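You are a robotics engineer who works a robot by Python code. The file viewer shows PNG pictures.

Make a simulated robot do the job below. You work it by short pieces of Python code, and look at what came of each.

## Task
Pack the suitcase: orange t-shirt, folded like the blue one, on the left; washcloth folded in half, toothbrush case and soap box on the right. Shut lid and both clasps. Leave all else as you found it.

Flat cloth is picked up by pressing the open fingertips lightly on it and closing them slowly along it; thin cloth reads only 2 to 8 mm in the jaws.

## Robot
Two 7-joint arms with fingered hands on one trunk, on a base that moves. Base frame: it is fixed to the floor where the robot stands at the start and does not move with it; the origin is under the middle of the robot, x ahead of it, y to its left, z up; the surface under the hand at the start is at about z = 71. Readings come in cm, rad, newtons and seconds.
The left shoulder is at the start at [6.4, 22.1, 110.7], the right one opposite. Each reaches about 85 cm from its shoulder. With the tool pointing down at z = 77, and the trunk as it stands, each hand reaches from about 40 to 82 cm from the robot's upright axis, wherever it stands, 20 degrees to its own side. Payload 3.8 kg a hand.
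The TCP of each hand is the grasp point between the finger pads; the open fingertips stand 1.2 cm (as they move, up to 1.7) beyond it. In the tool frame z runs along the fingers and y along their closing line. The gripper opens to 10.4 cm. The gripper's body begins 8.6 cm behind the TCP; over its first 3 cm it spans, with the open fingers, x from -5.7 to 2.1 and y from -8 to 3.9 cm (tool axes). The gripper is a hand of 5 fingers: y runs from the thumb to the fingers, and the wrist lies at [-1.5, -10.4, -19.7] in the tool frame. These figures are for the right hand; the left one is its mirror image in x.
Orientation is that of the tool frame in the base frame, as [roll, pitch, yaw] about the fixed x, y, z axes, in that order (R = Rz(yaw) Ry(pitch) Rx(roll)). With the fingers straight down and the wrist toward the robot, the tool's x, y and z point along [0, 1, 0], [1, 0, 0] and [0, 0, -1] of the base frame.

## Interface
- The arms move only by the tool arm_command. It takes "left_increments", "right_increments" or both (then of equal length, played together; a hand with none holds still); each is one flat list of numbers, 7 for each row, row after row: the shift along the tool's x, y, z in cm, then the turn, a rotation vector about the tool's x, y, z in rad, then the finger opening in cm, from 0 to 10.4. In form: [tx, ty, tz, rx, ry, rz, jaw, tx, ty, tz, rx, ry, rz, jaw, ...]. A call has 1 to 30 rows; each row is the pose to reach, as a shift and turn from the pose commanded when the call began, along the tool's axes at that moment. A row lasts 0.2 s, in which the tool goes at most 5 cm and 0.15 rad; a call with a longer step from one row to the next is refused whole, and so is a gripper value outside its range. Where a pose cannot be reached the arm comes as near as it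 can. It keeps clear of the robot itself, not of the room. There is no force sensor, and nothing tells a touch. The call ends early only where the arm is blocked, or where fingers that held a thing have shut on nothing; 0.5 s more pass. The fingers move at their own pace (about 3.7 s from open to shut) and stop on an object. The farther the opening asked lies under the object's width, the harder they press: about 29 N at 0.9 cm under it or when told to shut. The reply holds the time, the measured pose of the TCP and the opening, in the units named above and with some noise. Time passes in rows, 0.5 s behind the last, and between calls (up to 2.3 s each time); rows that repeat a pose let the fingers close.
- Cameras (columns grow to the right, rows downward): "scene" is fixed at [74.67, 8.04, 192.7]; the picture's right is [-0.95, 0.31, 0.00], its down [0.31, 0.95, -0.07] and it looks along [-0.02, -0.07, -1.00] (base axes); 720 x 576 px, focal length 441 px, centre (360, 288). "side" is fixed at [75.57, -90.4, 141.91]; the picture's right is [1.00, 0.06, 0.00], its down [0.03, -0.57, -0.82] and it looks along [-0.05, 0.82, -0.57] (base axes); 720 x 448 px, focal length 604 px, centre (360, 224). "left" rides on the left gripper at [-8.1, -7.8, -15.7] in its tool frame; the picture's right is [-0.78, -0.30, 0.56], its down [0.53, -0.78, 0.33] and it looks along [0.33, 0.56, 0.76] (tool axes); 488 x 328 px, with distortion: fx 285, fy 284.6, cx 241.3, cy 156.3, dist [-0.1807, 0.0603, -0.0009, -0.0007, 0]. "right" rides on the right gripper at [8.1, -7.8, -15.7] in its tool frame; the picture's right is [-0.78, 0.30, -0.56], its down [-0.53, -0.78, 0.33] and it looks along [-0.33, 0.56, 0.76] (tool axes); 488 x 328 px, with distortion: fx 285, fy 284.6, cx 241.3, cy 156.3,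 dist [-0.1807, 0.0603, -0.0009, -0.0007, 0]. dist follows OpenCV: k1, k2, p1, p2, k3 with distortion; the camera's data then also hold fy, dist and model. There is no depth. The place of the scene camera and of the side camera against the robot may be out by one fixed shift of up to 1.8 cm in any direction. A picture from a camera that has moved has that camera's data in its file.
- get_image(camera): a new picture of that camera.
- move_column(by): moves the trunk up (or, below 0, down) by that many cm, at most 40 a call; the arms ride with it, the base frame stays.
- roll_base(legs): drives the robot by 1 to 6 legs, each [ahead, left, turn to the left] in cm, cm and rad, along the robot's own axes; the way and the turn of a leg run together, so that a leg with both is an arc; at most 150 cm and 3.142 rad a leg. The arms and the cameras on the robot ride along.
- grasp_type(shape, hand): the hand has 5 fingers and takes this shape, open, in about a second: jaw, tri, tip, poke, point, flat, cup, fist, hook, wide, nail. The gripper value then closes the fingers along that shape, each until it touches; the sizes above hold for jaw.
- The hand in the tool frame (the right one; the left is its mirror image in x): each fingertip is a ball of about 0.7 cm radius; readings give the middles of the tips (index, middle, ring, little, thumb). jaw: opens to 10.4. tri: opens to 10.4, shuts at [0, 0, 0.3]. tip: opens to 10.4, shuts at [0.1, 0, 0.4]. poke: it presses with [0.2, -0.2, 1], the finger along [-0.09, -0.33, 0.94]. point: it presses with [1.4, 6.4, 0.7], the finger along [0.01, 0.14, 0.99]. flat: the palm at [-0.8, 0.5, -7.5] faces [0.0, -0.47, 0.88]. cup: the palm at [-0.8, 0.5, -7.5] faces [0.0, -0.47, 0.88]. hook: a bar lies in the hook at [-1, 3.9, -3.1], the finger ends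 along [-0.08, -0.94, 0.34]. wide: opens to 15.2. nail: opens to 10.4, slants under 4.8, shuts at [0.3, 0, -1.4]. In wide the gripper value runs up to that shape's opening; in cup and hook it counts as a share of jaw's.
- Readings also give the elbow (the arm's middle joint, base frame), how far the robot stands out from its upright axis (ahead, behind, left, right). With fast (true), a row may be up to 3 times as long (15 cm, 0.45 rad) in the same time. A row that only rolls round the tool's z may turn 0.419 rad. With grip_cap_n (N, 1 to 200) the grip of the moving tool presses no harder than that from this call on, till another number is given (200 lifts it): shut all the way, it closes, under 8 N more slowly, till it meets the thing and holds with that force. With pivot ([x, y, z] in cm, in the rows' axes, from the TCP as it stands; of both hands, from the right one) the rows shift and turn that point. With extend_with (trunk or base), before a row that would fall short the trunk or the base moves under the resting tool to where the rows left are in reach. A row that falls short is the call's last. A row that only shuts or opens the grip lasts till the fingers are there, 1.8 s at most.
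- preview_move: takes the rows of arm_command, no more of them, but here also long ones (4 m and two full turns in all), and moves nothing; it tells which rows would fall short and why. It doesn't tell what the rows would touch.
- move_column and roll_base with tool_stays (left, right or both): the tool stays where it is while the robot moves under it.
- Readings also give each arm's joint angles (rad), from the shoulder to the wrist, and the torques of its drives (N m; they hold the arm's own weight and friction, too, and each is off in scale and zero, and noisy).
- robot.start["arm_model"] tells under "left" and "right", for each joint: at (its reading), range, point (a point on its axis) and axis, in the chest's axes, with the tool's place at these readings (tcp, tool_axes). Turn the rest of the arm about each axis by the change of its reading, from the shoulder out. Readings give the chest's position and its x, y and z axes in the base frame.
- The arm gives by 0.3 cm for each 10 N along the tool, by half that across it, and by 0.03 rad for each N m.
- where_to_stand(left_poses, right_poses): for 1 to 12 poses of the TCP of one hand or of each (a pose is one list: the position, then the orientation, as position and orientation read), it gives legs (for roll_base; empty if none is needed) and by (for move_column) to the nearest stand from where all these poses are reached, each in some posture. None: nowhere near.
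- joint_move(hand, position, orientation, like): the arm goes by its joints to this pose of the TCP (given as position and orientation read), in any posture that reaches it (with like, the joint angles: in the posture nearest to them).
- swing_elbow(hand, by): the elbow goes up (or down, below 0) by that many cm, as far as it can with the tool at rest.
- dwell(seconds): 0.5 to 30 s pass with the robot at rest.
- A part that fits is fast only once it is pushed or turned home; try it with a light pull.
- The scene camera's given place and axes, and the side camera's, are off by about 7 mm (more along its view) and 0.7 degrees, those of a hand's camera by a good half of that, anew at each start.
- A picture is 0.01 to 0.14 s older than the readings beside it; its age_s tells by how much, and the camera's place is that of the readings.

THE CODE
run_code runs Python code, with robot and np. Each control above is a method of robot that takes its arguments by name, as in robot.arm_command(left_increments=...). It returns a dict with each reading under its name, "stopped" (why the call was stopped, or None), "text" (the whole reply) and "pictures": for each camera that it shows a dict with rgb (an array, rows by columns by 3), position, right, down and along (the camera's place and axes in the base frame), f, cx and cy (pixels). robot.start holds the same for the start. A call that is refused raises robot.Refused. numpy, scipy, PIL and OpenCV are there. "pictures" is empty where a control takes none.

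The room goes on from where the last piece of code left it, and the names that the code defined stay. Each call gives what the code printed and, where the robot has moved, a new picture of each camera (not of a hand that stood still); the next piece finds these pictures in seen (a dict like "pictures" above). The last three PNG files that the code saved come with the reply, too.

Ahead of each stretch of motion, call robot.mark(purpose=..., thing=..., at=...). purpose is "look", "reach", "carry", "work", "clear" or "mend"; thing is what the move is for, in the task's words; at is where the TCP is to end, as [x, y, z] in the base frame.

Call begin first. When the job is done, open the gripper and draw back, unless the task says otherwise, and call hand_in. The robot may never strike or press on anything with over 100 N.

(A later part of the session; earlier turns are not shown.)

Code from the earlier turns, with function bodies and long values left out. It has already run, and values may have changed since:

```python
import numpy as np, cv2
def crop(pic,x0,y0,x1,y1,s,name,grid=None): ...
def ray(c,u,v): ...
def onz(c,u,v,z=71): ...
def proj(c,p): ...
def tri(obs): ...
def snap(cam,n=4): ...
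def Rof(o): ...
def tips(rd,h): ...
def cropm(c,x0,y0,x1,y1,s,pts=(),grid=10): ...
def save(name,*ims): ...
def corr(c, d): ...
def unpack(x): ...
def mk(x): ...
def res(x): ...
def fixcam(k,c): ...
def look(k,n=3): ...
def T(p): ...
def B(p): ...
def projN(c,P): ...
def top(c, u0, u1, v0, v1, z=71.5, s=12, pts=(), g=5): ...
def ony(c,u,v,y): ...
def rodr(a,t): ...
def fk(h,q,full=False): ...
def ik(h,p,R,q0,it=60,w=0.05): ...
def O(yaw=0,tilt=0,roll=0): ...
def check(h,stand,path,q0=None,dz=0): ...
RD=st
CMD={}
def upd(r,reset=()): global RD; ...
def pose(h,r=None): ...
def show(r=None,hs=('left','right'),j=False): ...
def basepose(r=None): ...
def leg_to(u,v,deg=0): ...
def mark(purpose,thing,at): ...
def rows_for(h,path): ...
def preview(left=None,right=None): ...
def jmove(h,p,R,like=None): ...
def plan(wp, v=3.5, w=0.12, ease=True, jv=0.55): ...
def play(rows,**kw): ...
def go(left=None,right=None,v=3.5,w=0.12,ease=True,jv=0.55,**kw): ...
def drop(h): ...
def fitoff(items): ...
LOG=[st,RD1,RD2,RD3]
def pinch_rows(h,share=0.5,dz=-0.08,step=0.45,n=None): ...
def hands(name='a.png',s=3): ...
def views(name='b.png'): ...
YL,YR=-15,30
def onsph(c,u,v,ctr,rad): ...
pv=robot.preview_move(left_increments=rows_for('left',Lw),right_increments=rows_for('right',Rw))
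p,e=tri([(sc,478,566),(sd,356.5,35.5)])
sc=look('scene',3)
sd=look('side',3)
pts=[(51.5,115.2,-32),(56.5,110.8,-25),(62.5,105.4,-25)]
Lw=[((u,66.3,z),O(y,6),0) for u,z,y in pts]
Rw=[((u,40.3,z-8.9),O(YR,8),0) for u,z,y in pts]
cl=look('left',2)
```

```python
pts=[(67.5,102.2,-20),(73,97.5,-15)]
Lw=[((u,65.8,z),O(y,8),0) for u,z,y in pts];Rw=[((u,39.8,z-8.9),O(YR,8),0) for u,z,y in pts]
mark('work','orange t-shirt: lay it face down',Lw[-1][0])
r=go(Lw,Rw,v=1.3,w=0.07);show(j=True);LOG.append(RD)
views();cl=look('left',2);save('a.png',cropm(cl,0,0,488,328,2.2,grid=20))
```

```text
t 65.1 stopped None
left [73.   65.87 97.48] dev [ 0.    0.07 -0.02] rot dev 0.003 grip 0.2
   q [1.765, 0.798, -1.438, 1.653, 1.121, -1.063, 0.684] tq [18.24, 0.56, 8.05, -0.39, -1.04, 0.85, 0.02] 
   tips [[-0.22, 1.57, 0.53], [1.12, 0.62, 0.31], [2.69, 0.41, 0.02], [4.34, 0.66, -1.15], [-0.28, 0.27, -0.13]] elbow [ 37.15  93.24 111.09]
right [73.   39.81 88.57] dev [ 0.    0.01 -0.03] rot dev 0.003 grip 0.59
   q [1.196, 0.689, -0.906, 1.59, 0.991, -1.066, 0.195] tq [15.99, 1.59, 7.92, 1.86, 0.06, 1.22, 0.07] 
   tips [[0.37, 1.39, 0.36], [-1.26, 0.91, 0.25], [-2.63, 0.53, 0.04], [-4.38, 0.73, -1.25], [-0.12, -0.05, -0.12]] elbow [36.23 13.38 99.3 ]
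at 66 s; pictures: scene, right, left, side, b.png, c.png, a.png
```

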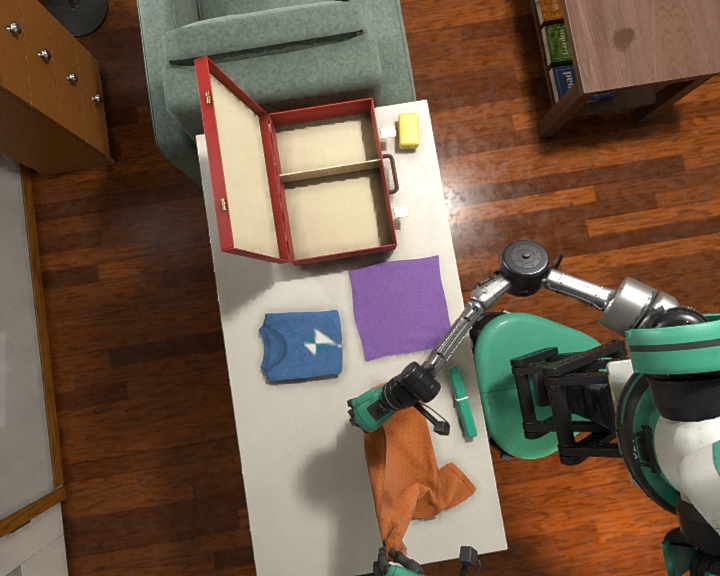

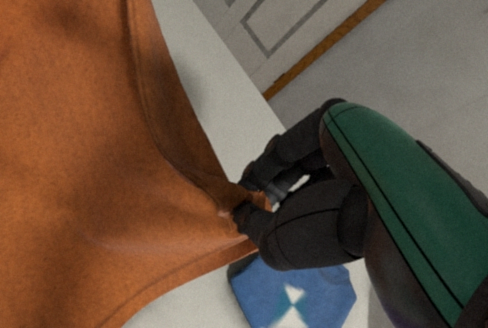

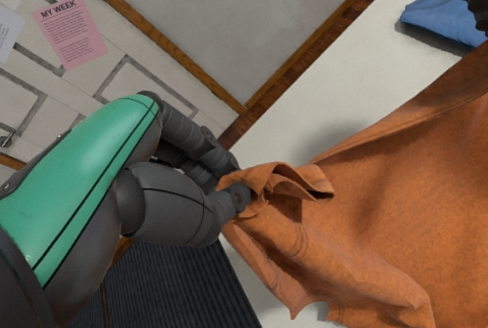

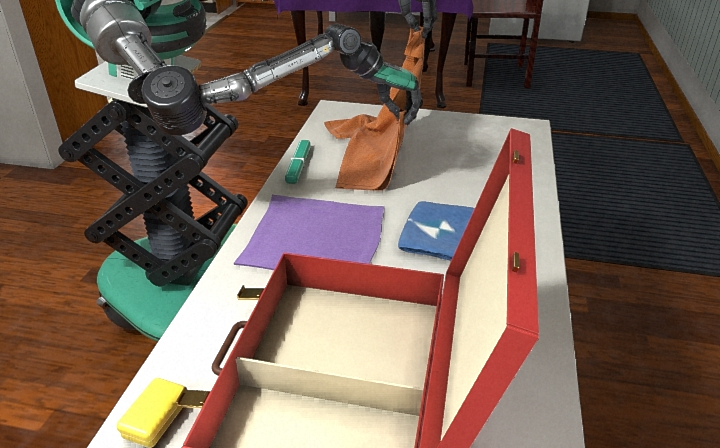

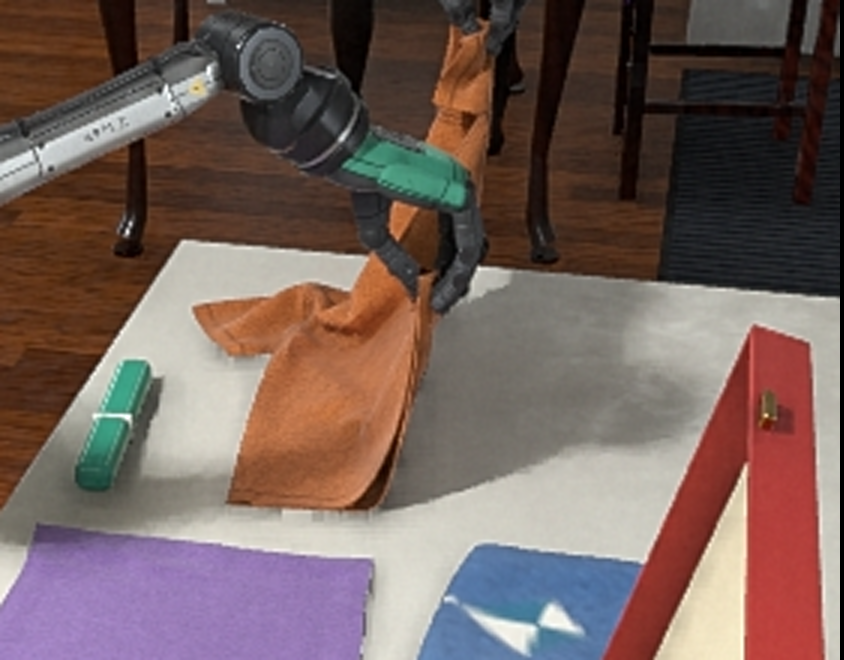

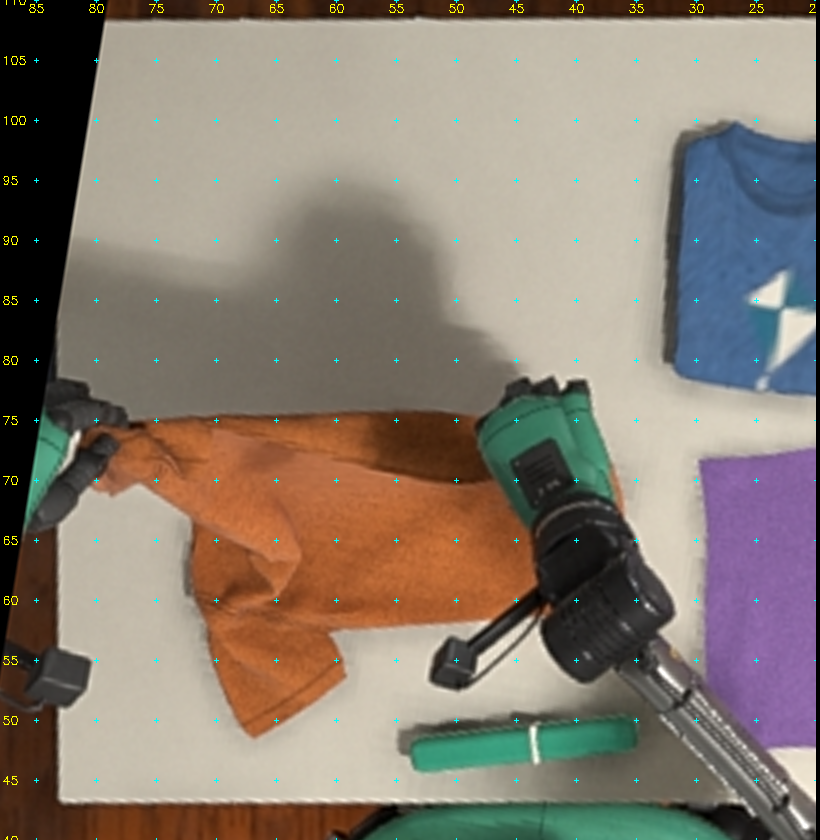

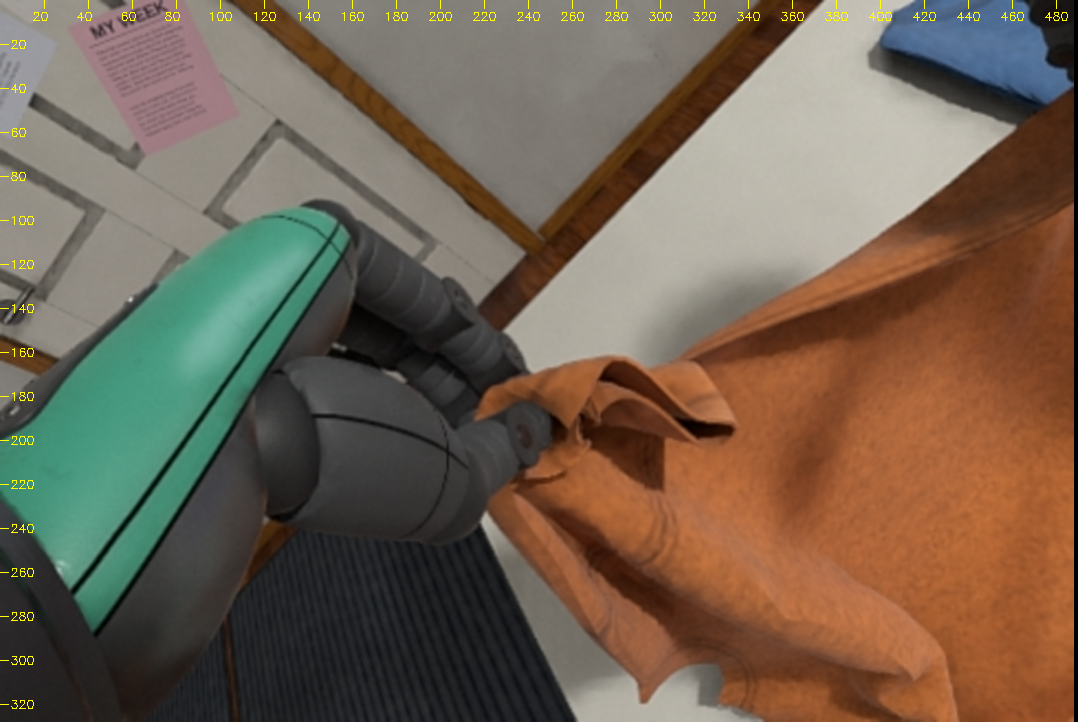

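```python
lg=leg_to(16.5,52.2);print(lg)
mark('work','orange t-shirt: come nearer for the far fold',CMD['left'][0])
r=robot.roll_base(legs=[lg],tool_stays='both');upd(r);show(j=True);print(basepose());upd(r,('left','right'));LOG.append(RD)
sc=look('scene',3);save('c.png',top(sc,40,110,20,88,s=12))
```

```text
[7.927036071144792, -0.008061088963607176, -0.00545049982092885]
t 68.1 stopped None
left [73.   65.91 97.42] dev [ 0.    0.11 -0.08] rot dev 0.006 grip 0.2
   q [1.761, 0.988, -1.433, 2.007, 1.065, -1.138, 0.859] tq [15.21, 0.72, 7.87, -0.72, -1.0, 0.64, 0.02] 
   tips [[-0.22, 1.57, 0.53], [1.12, 0.62, 0.31], [2.69, 0.41, 0.02], [4.34, 0.66, -1.15], [-0.28, 0.27, -0.13]] elbow [ 41.31  97.04 111.21]
right [73.11 39.92 88.53] dev [ 0.11  0.12 -0.07] rot dev 0.007 grip 0.59
   q [1.066, 0.862, -0.874, 1.939, 0.935, -1.101, 0.375] tq [14.16, 1.54, 8.05, 0.95, 0.06, 1.05, -0.01] 
   tips [[0.37, 1.39, 0.36], [-1.26, 0.91, 0.25], [-2.63, 0.53, 0.04], [-4.38, 0.73, -1.25], [-0.12, -0.05, -0.12]] elbow [39.9   9.41 98.99]
[16.2  52.18 -0.15]
at 69 s; pictures: scene, side, c.png
```

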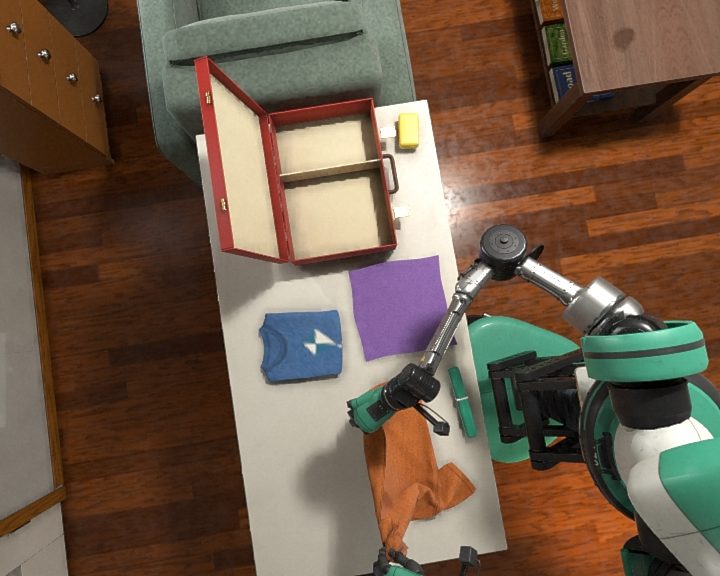

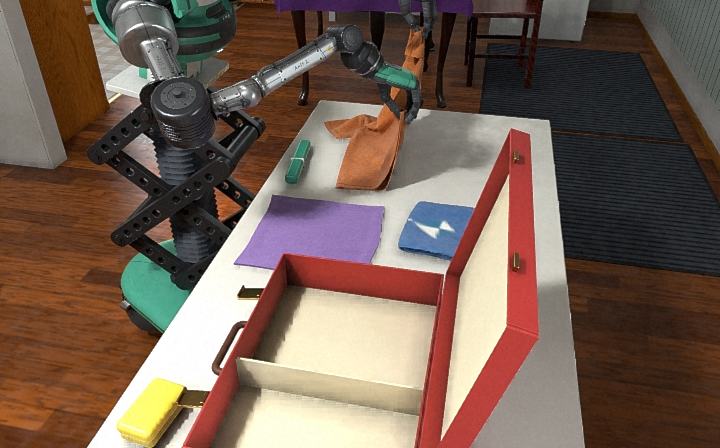

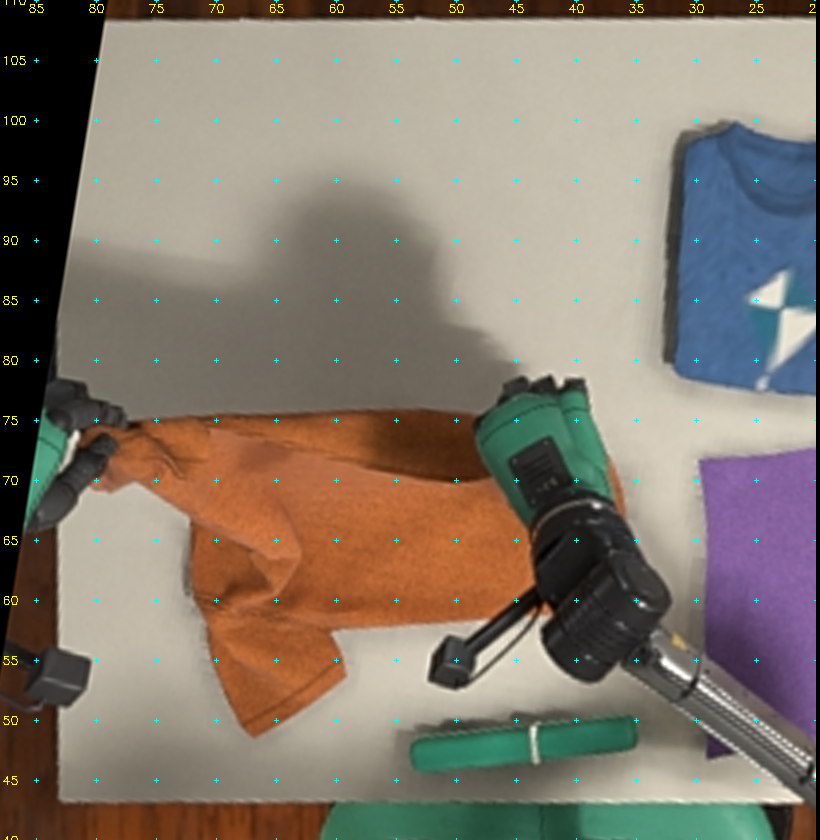

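```python
Lw=[((79.5,65.6,91.5),O(-15,8),0),((85,65.5,85.5),O(-15,8),0)];Rw=[((79.5,39.6,82.6),O(YR,8),0),((85,39.5,76.8),O(YR,6),0)]
pv=robot.preview_move(left_increments=rows_for('left',Lw),right_increments=rows_for('right',Rw));print(pv['text'])
if 'short' not in pv['text']:
    mark('work','orange t-shirt: lay it face down',Lw[-1][0])
    r=go(Lw,Rw,v=1.5,w=0.07);show(j=True);LOG.append(RD)
    views();cl=look('left',2);cr=look('right',2);save('a.png',cropm(cl,100,0,488,328,1.8,grid=20),cropm(cr,0,0,388,328,1.8,grid=20))
```

```text
every row is in reach
left fingertips at the last pose, as now bent (base frame): [[95.6, 50.3, 85.2], [95.3, 52.0, 85.3], [95.7, 53.6, 85.6], [96.4, 55.0, 86.8], [94.4, 50.9, 85.6]]
right fingertips at the last pose, as now bent (base frame): [[91.4, 26.4, 76.6], [91.4, 24.8, 76.7], [91.5, 23.3, 76.9], [92.2, 21.8, 78.1], [90.1, 25.5, 77.0]]
t 72.0 stopped None
left [84.93 65.47 85.48] dev [-0.07 -0.03 -0.02] rot dev 0.003 grip 0.2
   q [1.585, 0.689, -1.525, 1.442, 0.972, -0.824, 0.7] tq [19.73, 0.52, 7.78, 0.62, -0.94, 0.78, 0.05] 
   tips [[-0.22, 1.57, 0.53], [1.12, 0.62, 0.31], [2.69, 0.41, 0.02], [4.34, 0.66, -1.15], [-0.28, 0.27, -0.13]] elbow [ 46.8   90.52 106.61]
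right [84.97 39.52 76.86] dev [-0.03  0.02  0.06] rot dev 0.007 grip 0.59
   q [1.119, 0.517, -0.956, 1.215, 0.977, -0.84, -0.009] tq [16.87, 1.21, 6.83, 2.57, 0.21, 1.21, 0.08] 
   tips [[0.37, 1.39, 0.36], [-1.26, 0.91, 0.25], [-2.63, 0.53, 0.04], [-4.38, 0.73, -1.25], [-0.12, -0.05, -0.12]] elbow [45.07 17.72 96.18]
at 72 s; pictures: scene, right, left, side, b.png, c.png, a.png
```

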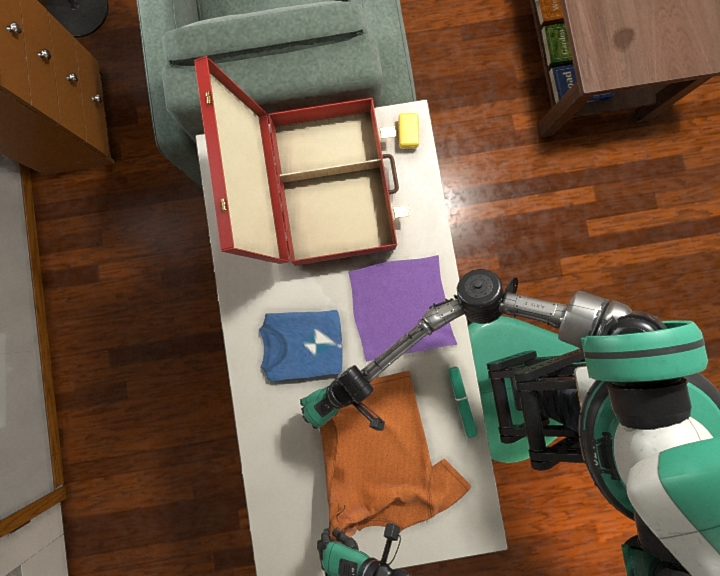

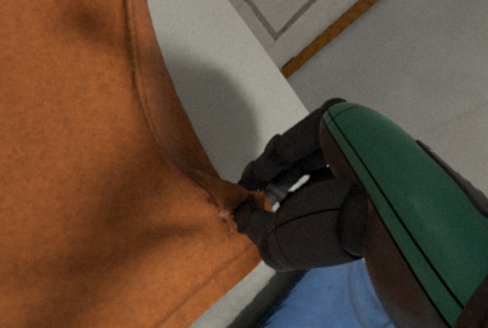

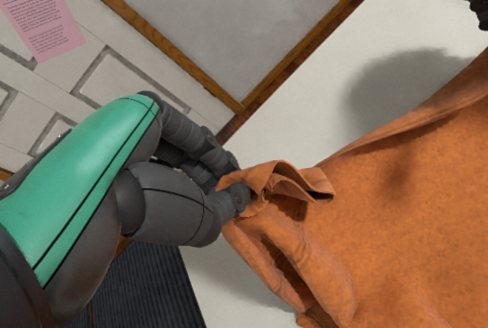

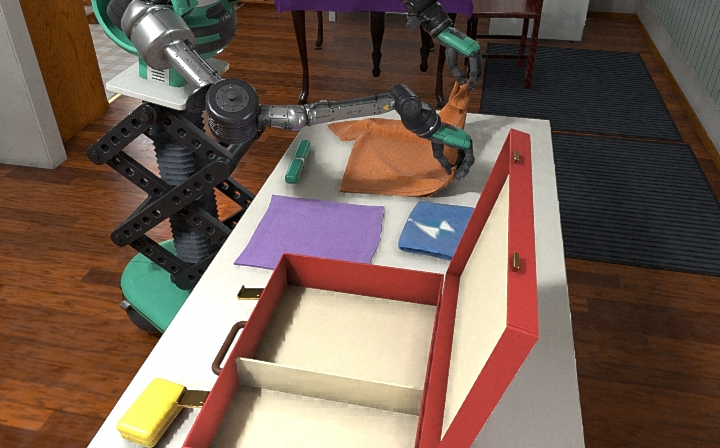

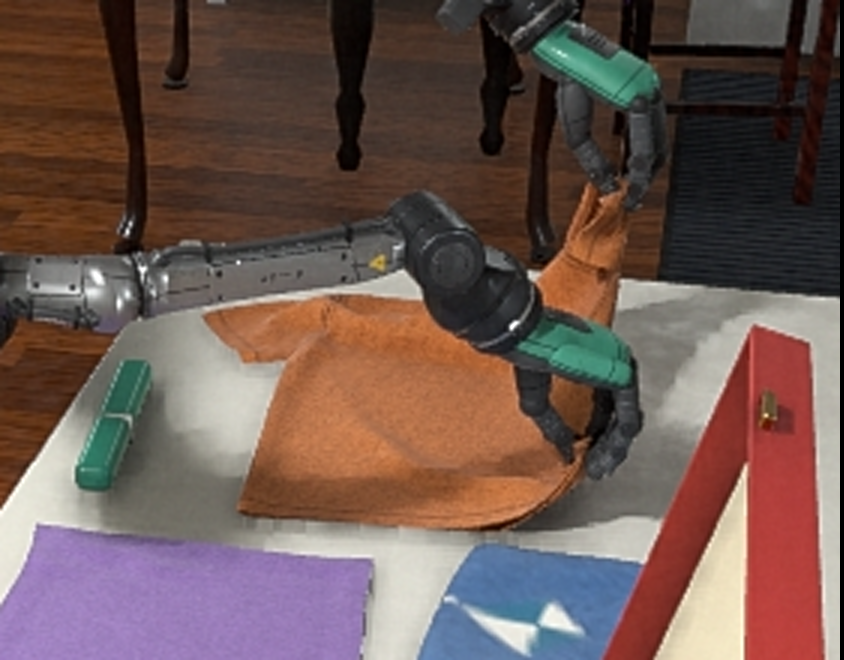

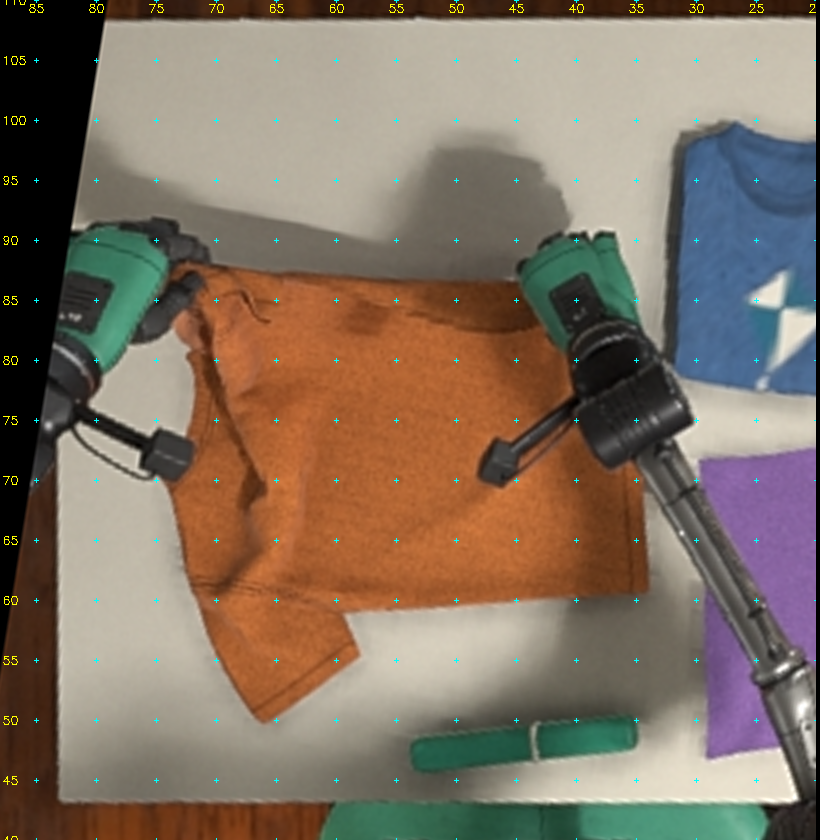

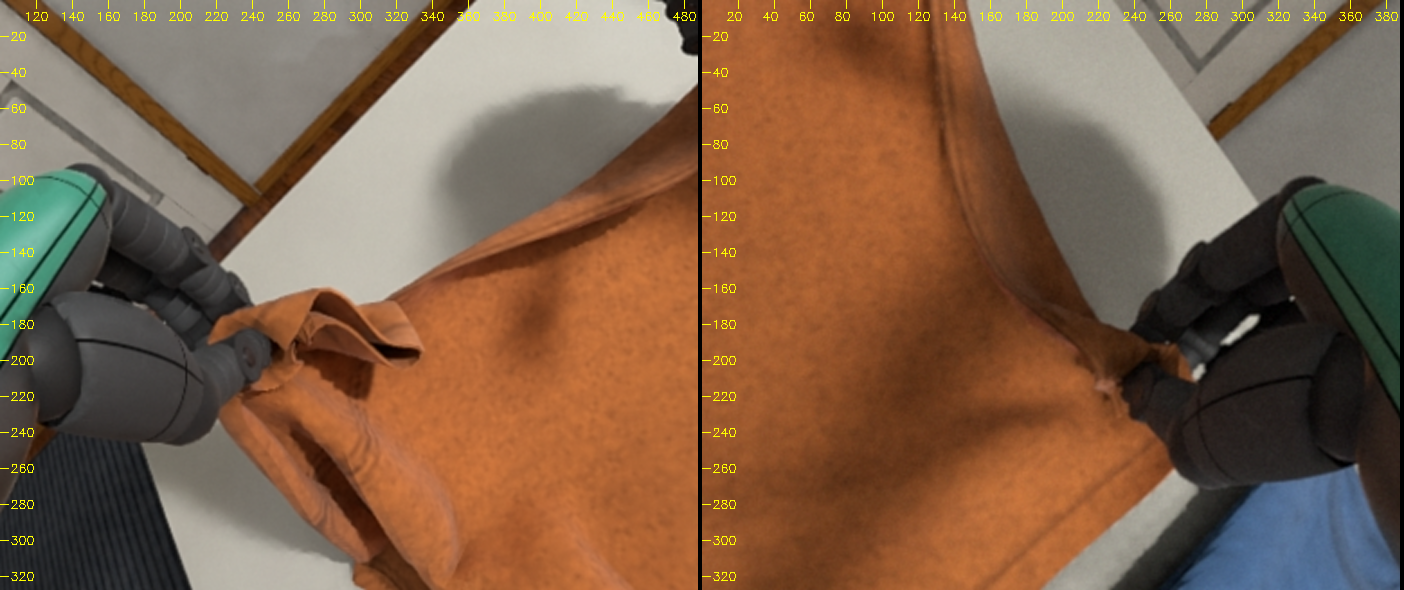

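```python
Lw=[((86,65.7,83.2),O(-15,6),0),((82.5,65.9,81.8),O(-15,3),0),((78,66.1,78.5),O(-15,0),0),((74.8,66.2,74.3),O(-15,0),0)]
Rw=[((86.5,39.6,74.8),O(YR,4),0),((85.6,39.7,74.7),O(YR,2),0),((84.6,39.8,74.4),O(YR,2),0),((83.6,39.9,74.0),O(YR,2),0)]
mark('work','orange t-shirt: fold the far side in',Lw[-1][0])
r=go(Lw,Rw,v=1.3,w=0.07);show(j=True);LOG.append(RD)
def views2():
    sd=look('side',2);sc=look('scene',3);cl=look('left',2);cr=look('right',2)
    save('b.png',cropm(sd,310,80,510,220,5,grid=0));save('c.png',top(sc,42,100,25,86,s=15))
    save('a.png',cropm(cl,100,0,488,328,1.8,grid=0),cropm(cr,0,0,388,328,1.8,grid=0))
    return sc,sd,cl,cr
sc,sd,cl,cr=views2()
```

```text
t 75.4 stopped None
left [74.72 66.24 74.34] dev [-0.08  0.04  0.04] rot dev 0.006 grip 0.2
   q [1.407, 0.822, -1.604, 1.693, 0.785, -0.838, 0.897] tq [17.15, 1.32, 7.37, 0.67, -0.73, 0.43, 0.02] 
   tips [[-0.22, 1.57, 0.53], [1.12, 0.62, 0.31], [2.69, 0.41, 0.02], [4.34, 0.66, -1.15], [-0.28, 0.27, -0.13]] elbow [ 43.39  93.63 103.1 ]
right [83.59 39.92 74.06] dev [-0.01  0.02  0.06] rot dev 0.007 grip 0.59
   q [1.1, 0.489, -0.981, 1.185, 0.953, -0.867, 0.003] tq [17.03, 0.84, 6.58, 2.53, 0.33, 0.99, 0.03] 
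   tips [[0.37, 1.39, 0.36], [-1.26, 0.91, 0.25], [-2.63, 0.53, 0.04], [-4.38, 0.73, -1.25], [-0.12, -0.05, -0.12]] elbow [45.02 18.55 95.6 ]
at 76 s; pictures: scene, right, left, side, b.png, c.png, a.png
```

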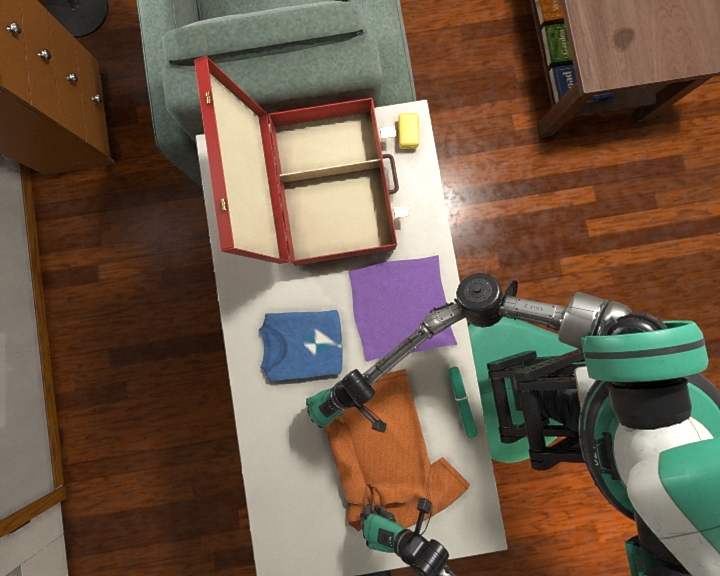

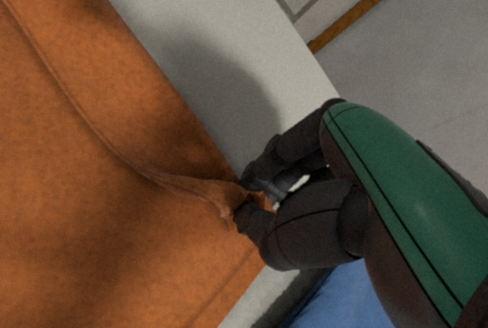

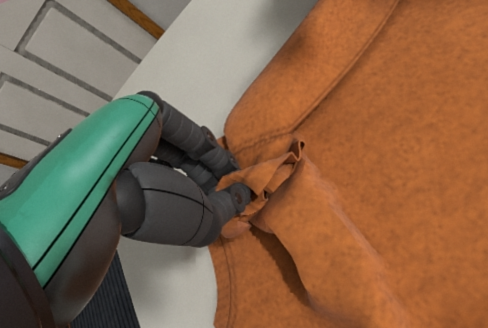

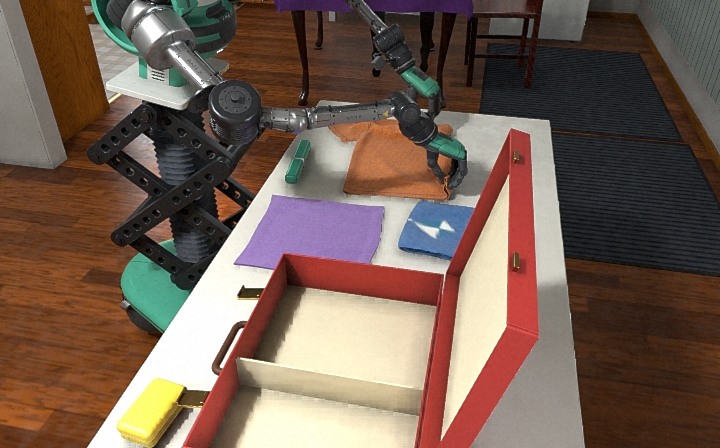

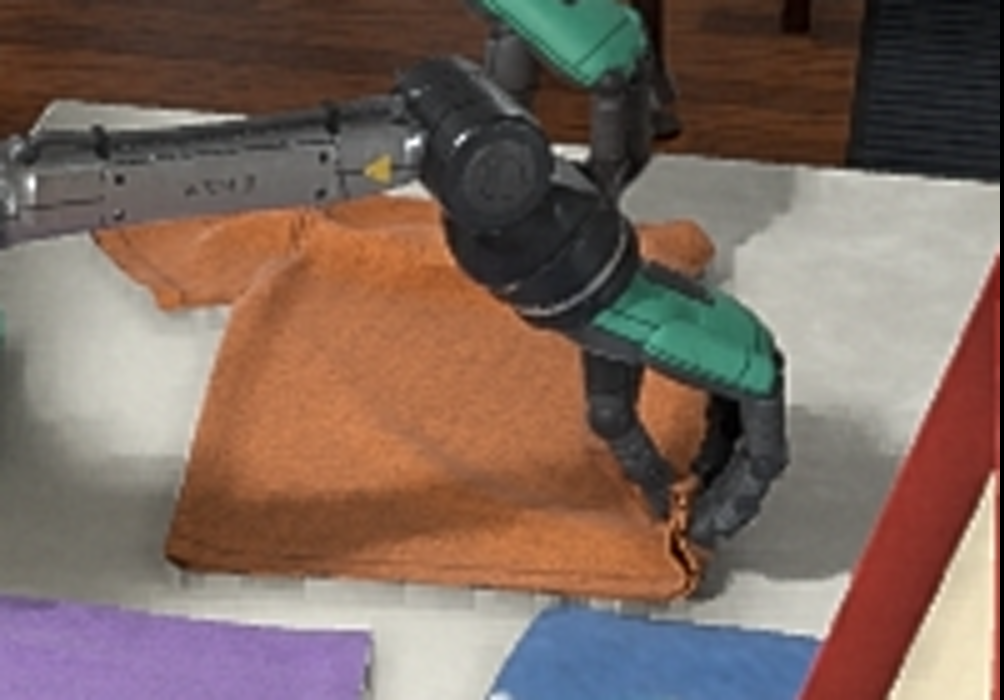

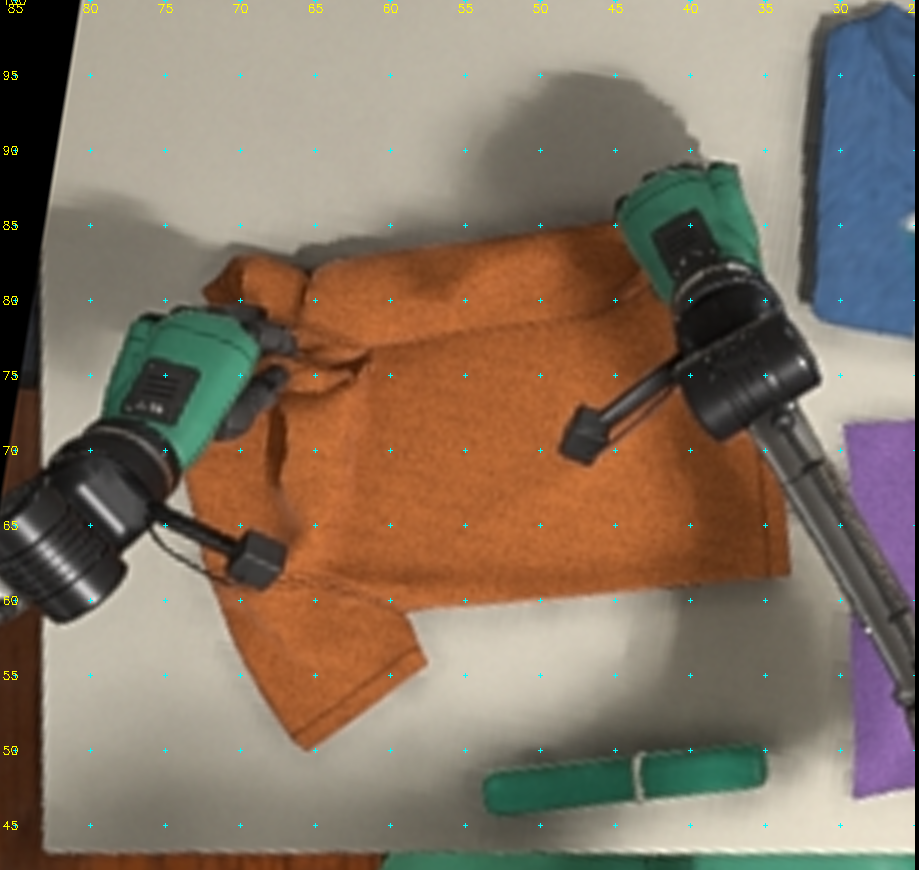

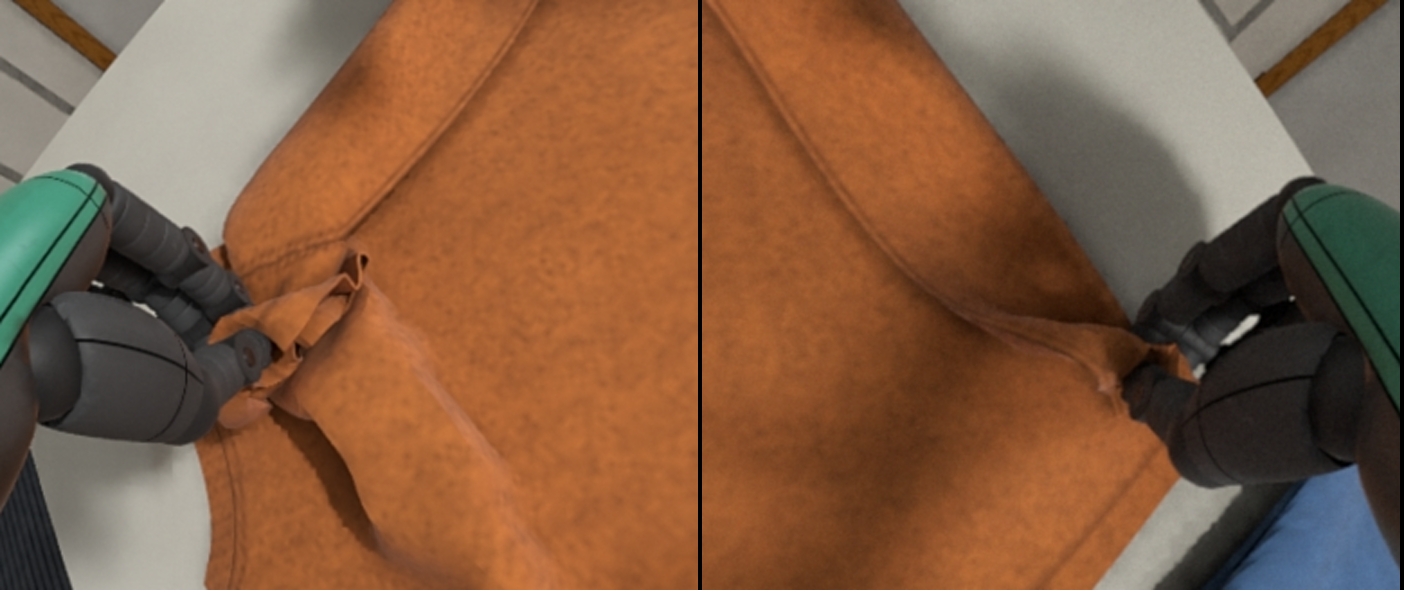

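```python
Lw=[((72.6,66.7,74.4),O(-15,0),4.0),((70.2,67.0,74.8),O(-15,0),5.5),((69,68,80),O(-15,0),5.5)]
Rw=[((81.4,38.9,74.0),O(YR,2),4.0),((79.3,38.5,73.9),O(YR,2),5.5),((78.6,38.5,73.7),O(YR,2),5.5)]
mark('clear','orange t-shirt: let go of the far flap',Lw[-1][0])
r=go(Lw,Rw,v=[0.8,0.8,1.8]);show(j=True);LOG.append(RD)
sc,sd,cl,cr=views2()
```

```text
t 79.8 stopped None
left [68.93 68.02 80.03] dev [-0.07  0.02  0.03] rot dev 0.004 grip 5.3
   q [1.468, 1.033, -1.574, 2.019, 0.806, -0.97, 0.944] tq [13.96, 1.28, 7.4, 0.92, -0.91, 0.57, 0.03] 
   tips [[-0.58, 3.44, 0.43], [1.13, 3.42, 0.48], [2.67, 3.53, -0.04], [4.32, 3.61, -1.36], [0.03, -3.46, 0.3]] elbow [ 39.44  97.86 105.79]
right [78.56 38.5  73.72] dev [-0.04 -0.    0.02] rot dev 0.006 grip 5.46
   q [1.0, 0.66, -0.991, 1.466, 0.904, -0.878, 0.143] tq [15.53, 1.63, 7.35, 2.24, 0.28, 0.99, 0.01] 
   tips [[0.67, 3.36, 0.37], [-1.16, 3.53, 0.44], [-2.79, 3.47, -0.02], [-4.34, 3.65, -1.24], [-0.01, -3.51, 0.29]] elbow [41.68 14.14 95.12]
at 80 s; pictures: scene, right, left, side, b.png, c.png, a.png
```

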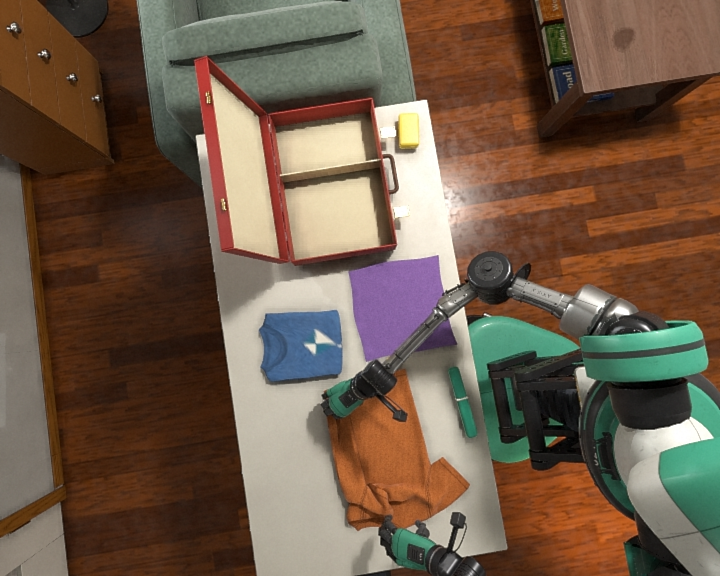

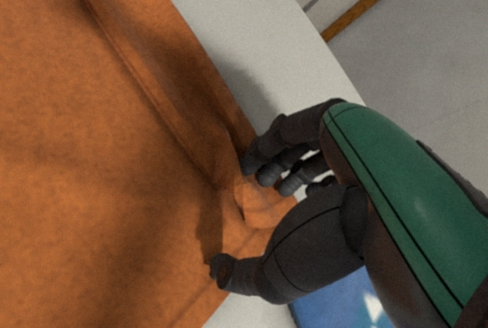

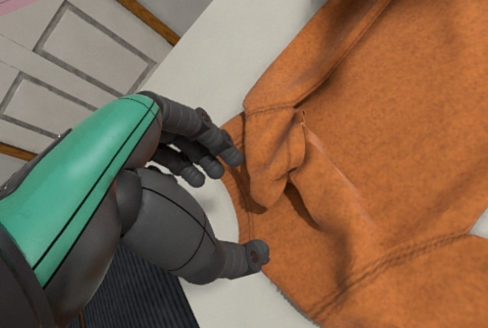

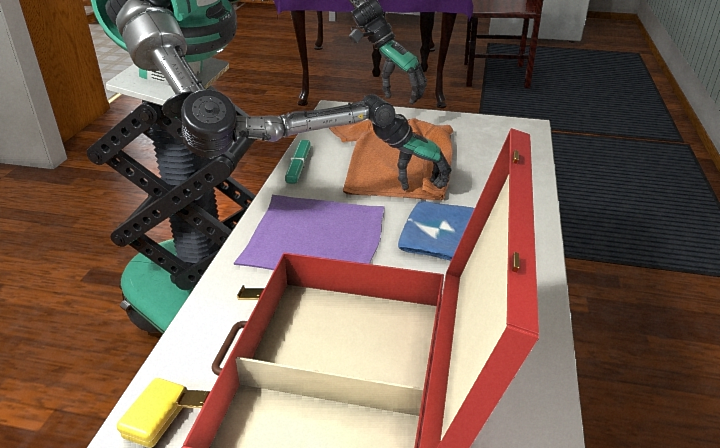

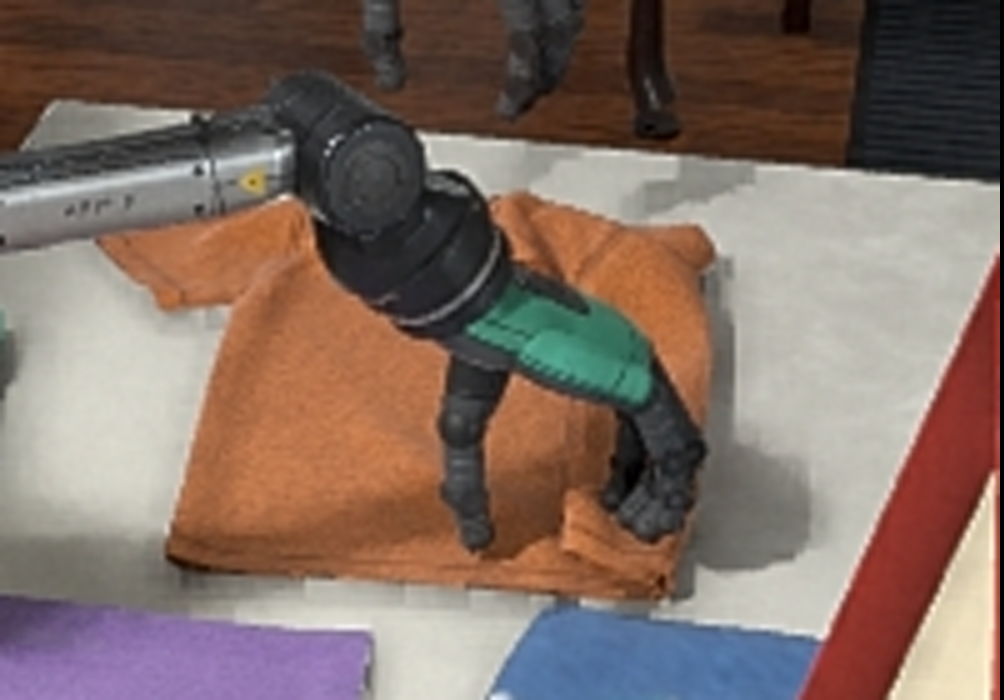

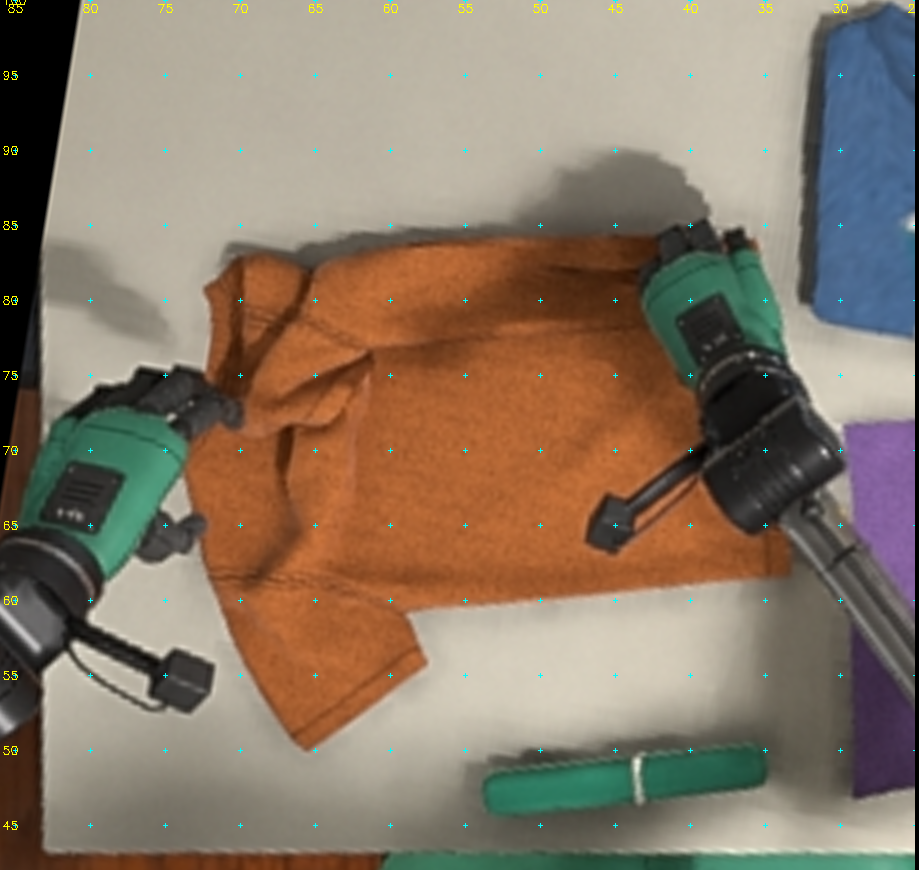

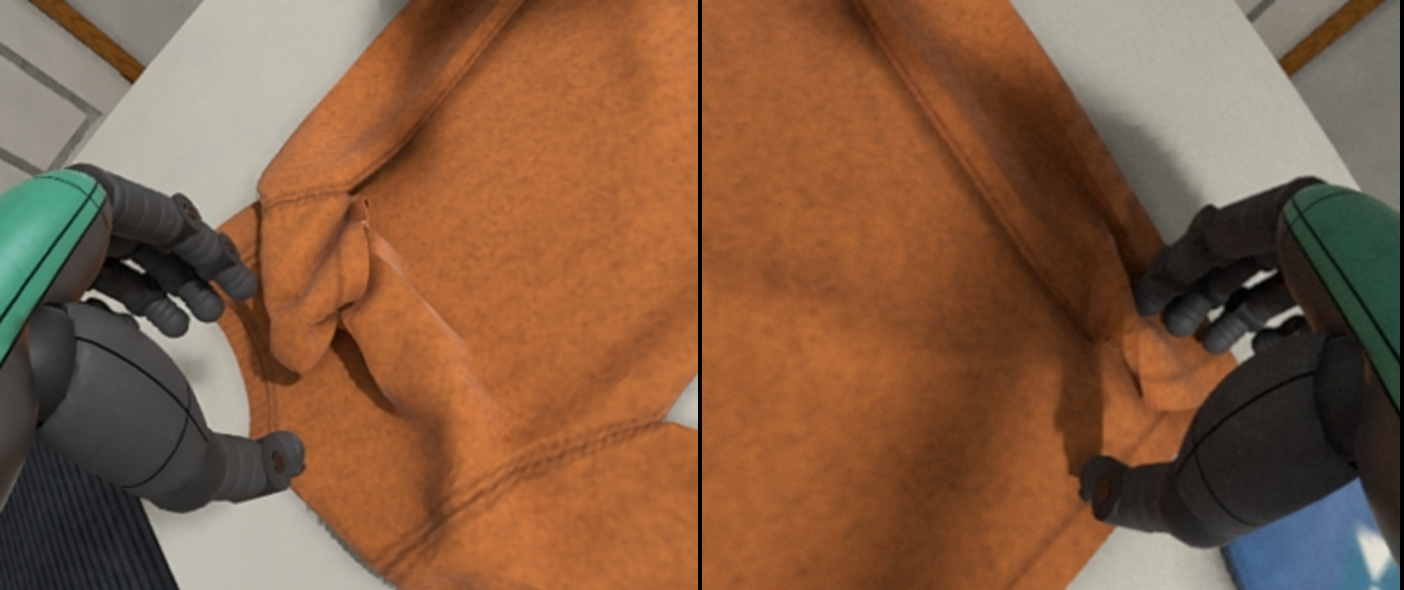

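```python
save('a.png',top(cl,55,90,52,82,z=71.3,s=28,g=2))
save('b.png',top(sc,55,90,52,82,z=71.7,s=28,g=2))
```

```text
at 80 s; pictures: a.png, b.png
```

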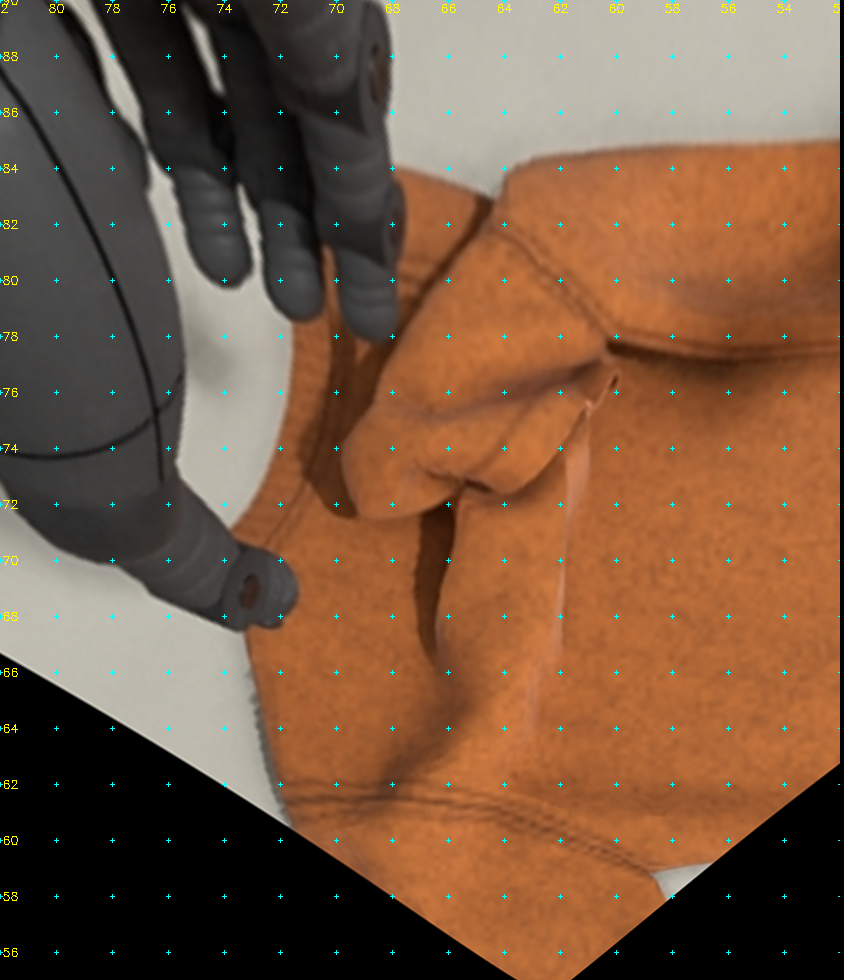

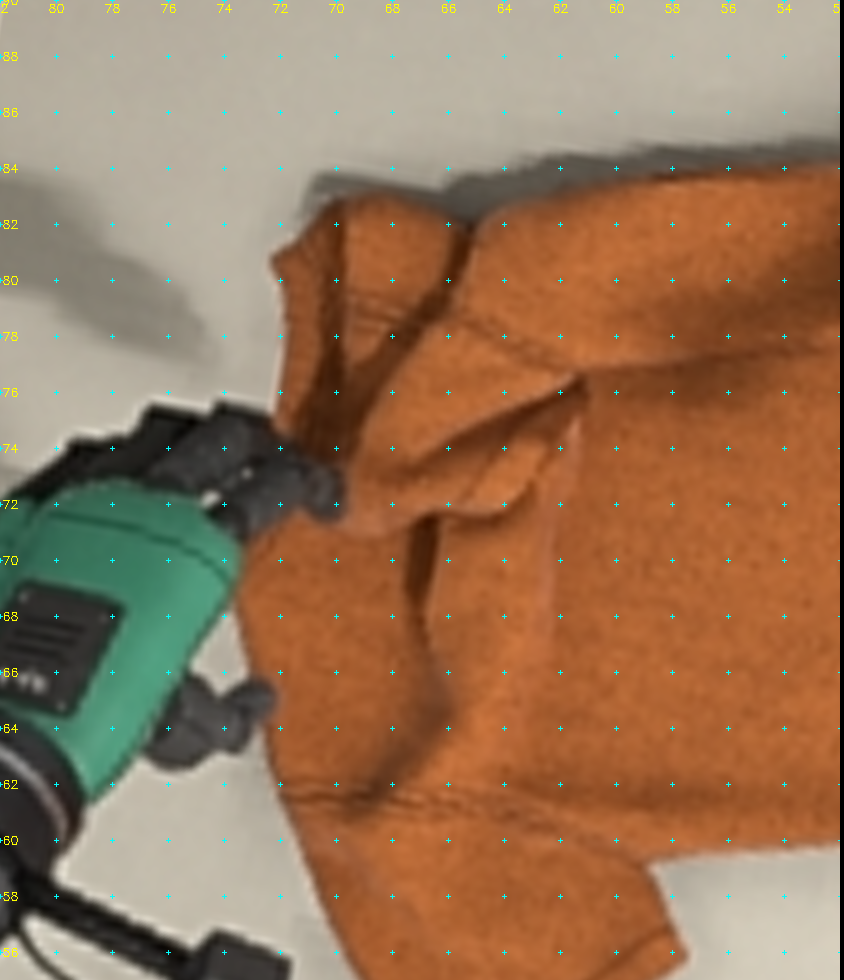

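```python
Lw=[((74.55,71.3,76),O(-5,.6),8.2),((74.55,71.15,73.2),O(-5,.6),8.2),((74.55,71.15,71.95),O(-5,.6),8.2)]
Rw=[((78.6,38.5,73.6),O(YR,3),5.5),((78.6,38.5,73.3),O(YR,4),5.5),((78.6,38.5,72.9),O(YR,4),5.5)]
mark('mend','orange t-shirt: smooth the ridge out of the collar end',Lw[-1][0])
r=go(Lw,Rw,v=[2,1.3,0.5]);show(j=True)
hands()
```

```text
t 82.5 stopped None
left [74.49 71.19 71.99] dev [-0.06  0.04  0.04] rot dev 0.000 grip 8.35
   q [1.351, 0.892, -1.606, 1.696, 0.663, -0.852, 1.079] tq [15.5, 1.39, 7.36, 1.57, -0.92, 0.5, -0.04] 
   tips [[-0.6, 4.85, 0.54], [1.13, 4.73, 0.48], [2.78, 4.89, -0.05], [4.18, 4.75, -1.34], [0.1, -4.87, 0.27]] elbow [ 41.58  95.15 102.51]
right [78.54 38.51 73.02] dev [-0.06  0.01  0.12] rot dev 0.005 grip 5.46
   q [0.972, 0.667, -0.988, 1.473, 0.881, -0.826, 0.148] tq [14.3, 1.84, 6.83, 2.23, 0.24, 0.93, 0.02] 
   tips [[0.67, 3.36, 0.37], [-1.16, 3.53, 0.44], [-2.76, 3.42, -0.04], [-4.34, 3.65, -1.24], [-0.01, -3.51, 0.29]] elbow [41.21 13.98 94.61]
at 83 s; pictures: scene, right, left, side, a.png
```

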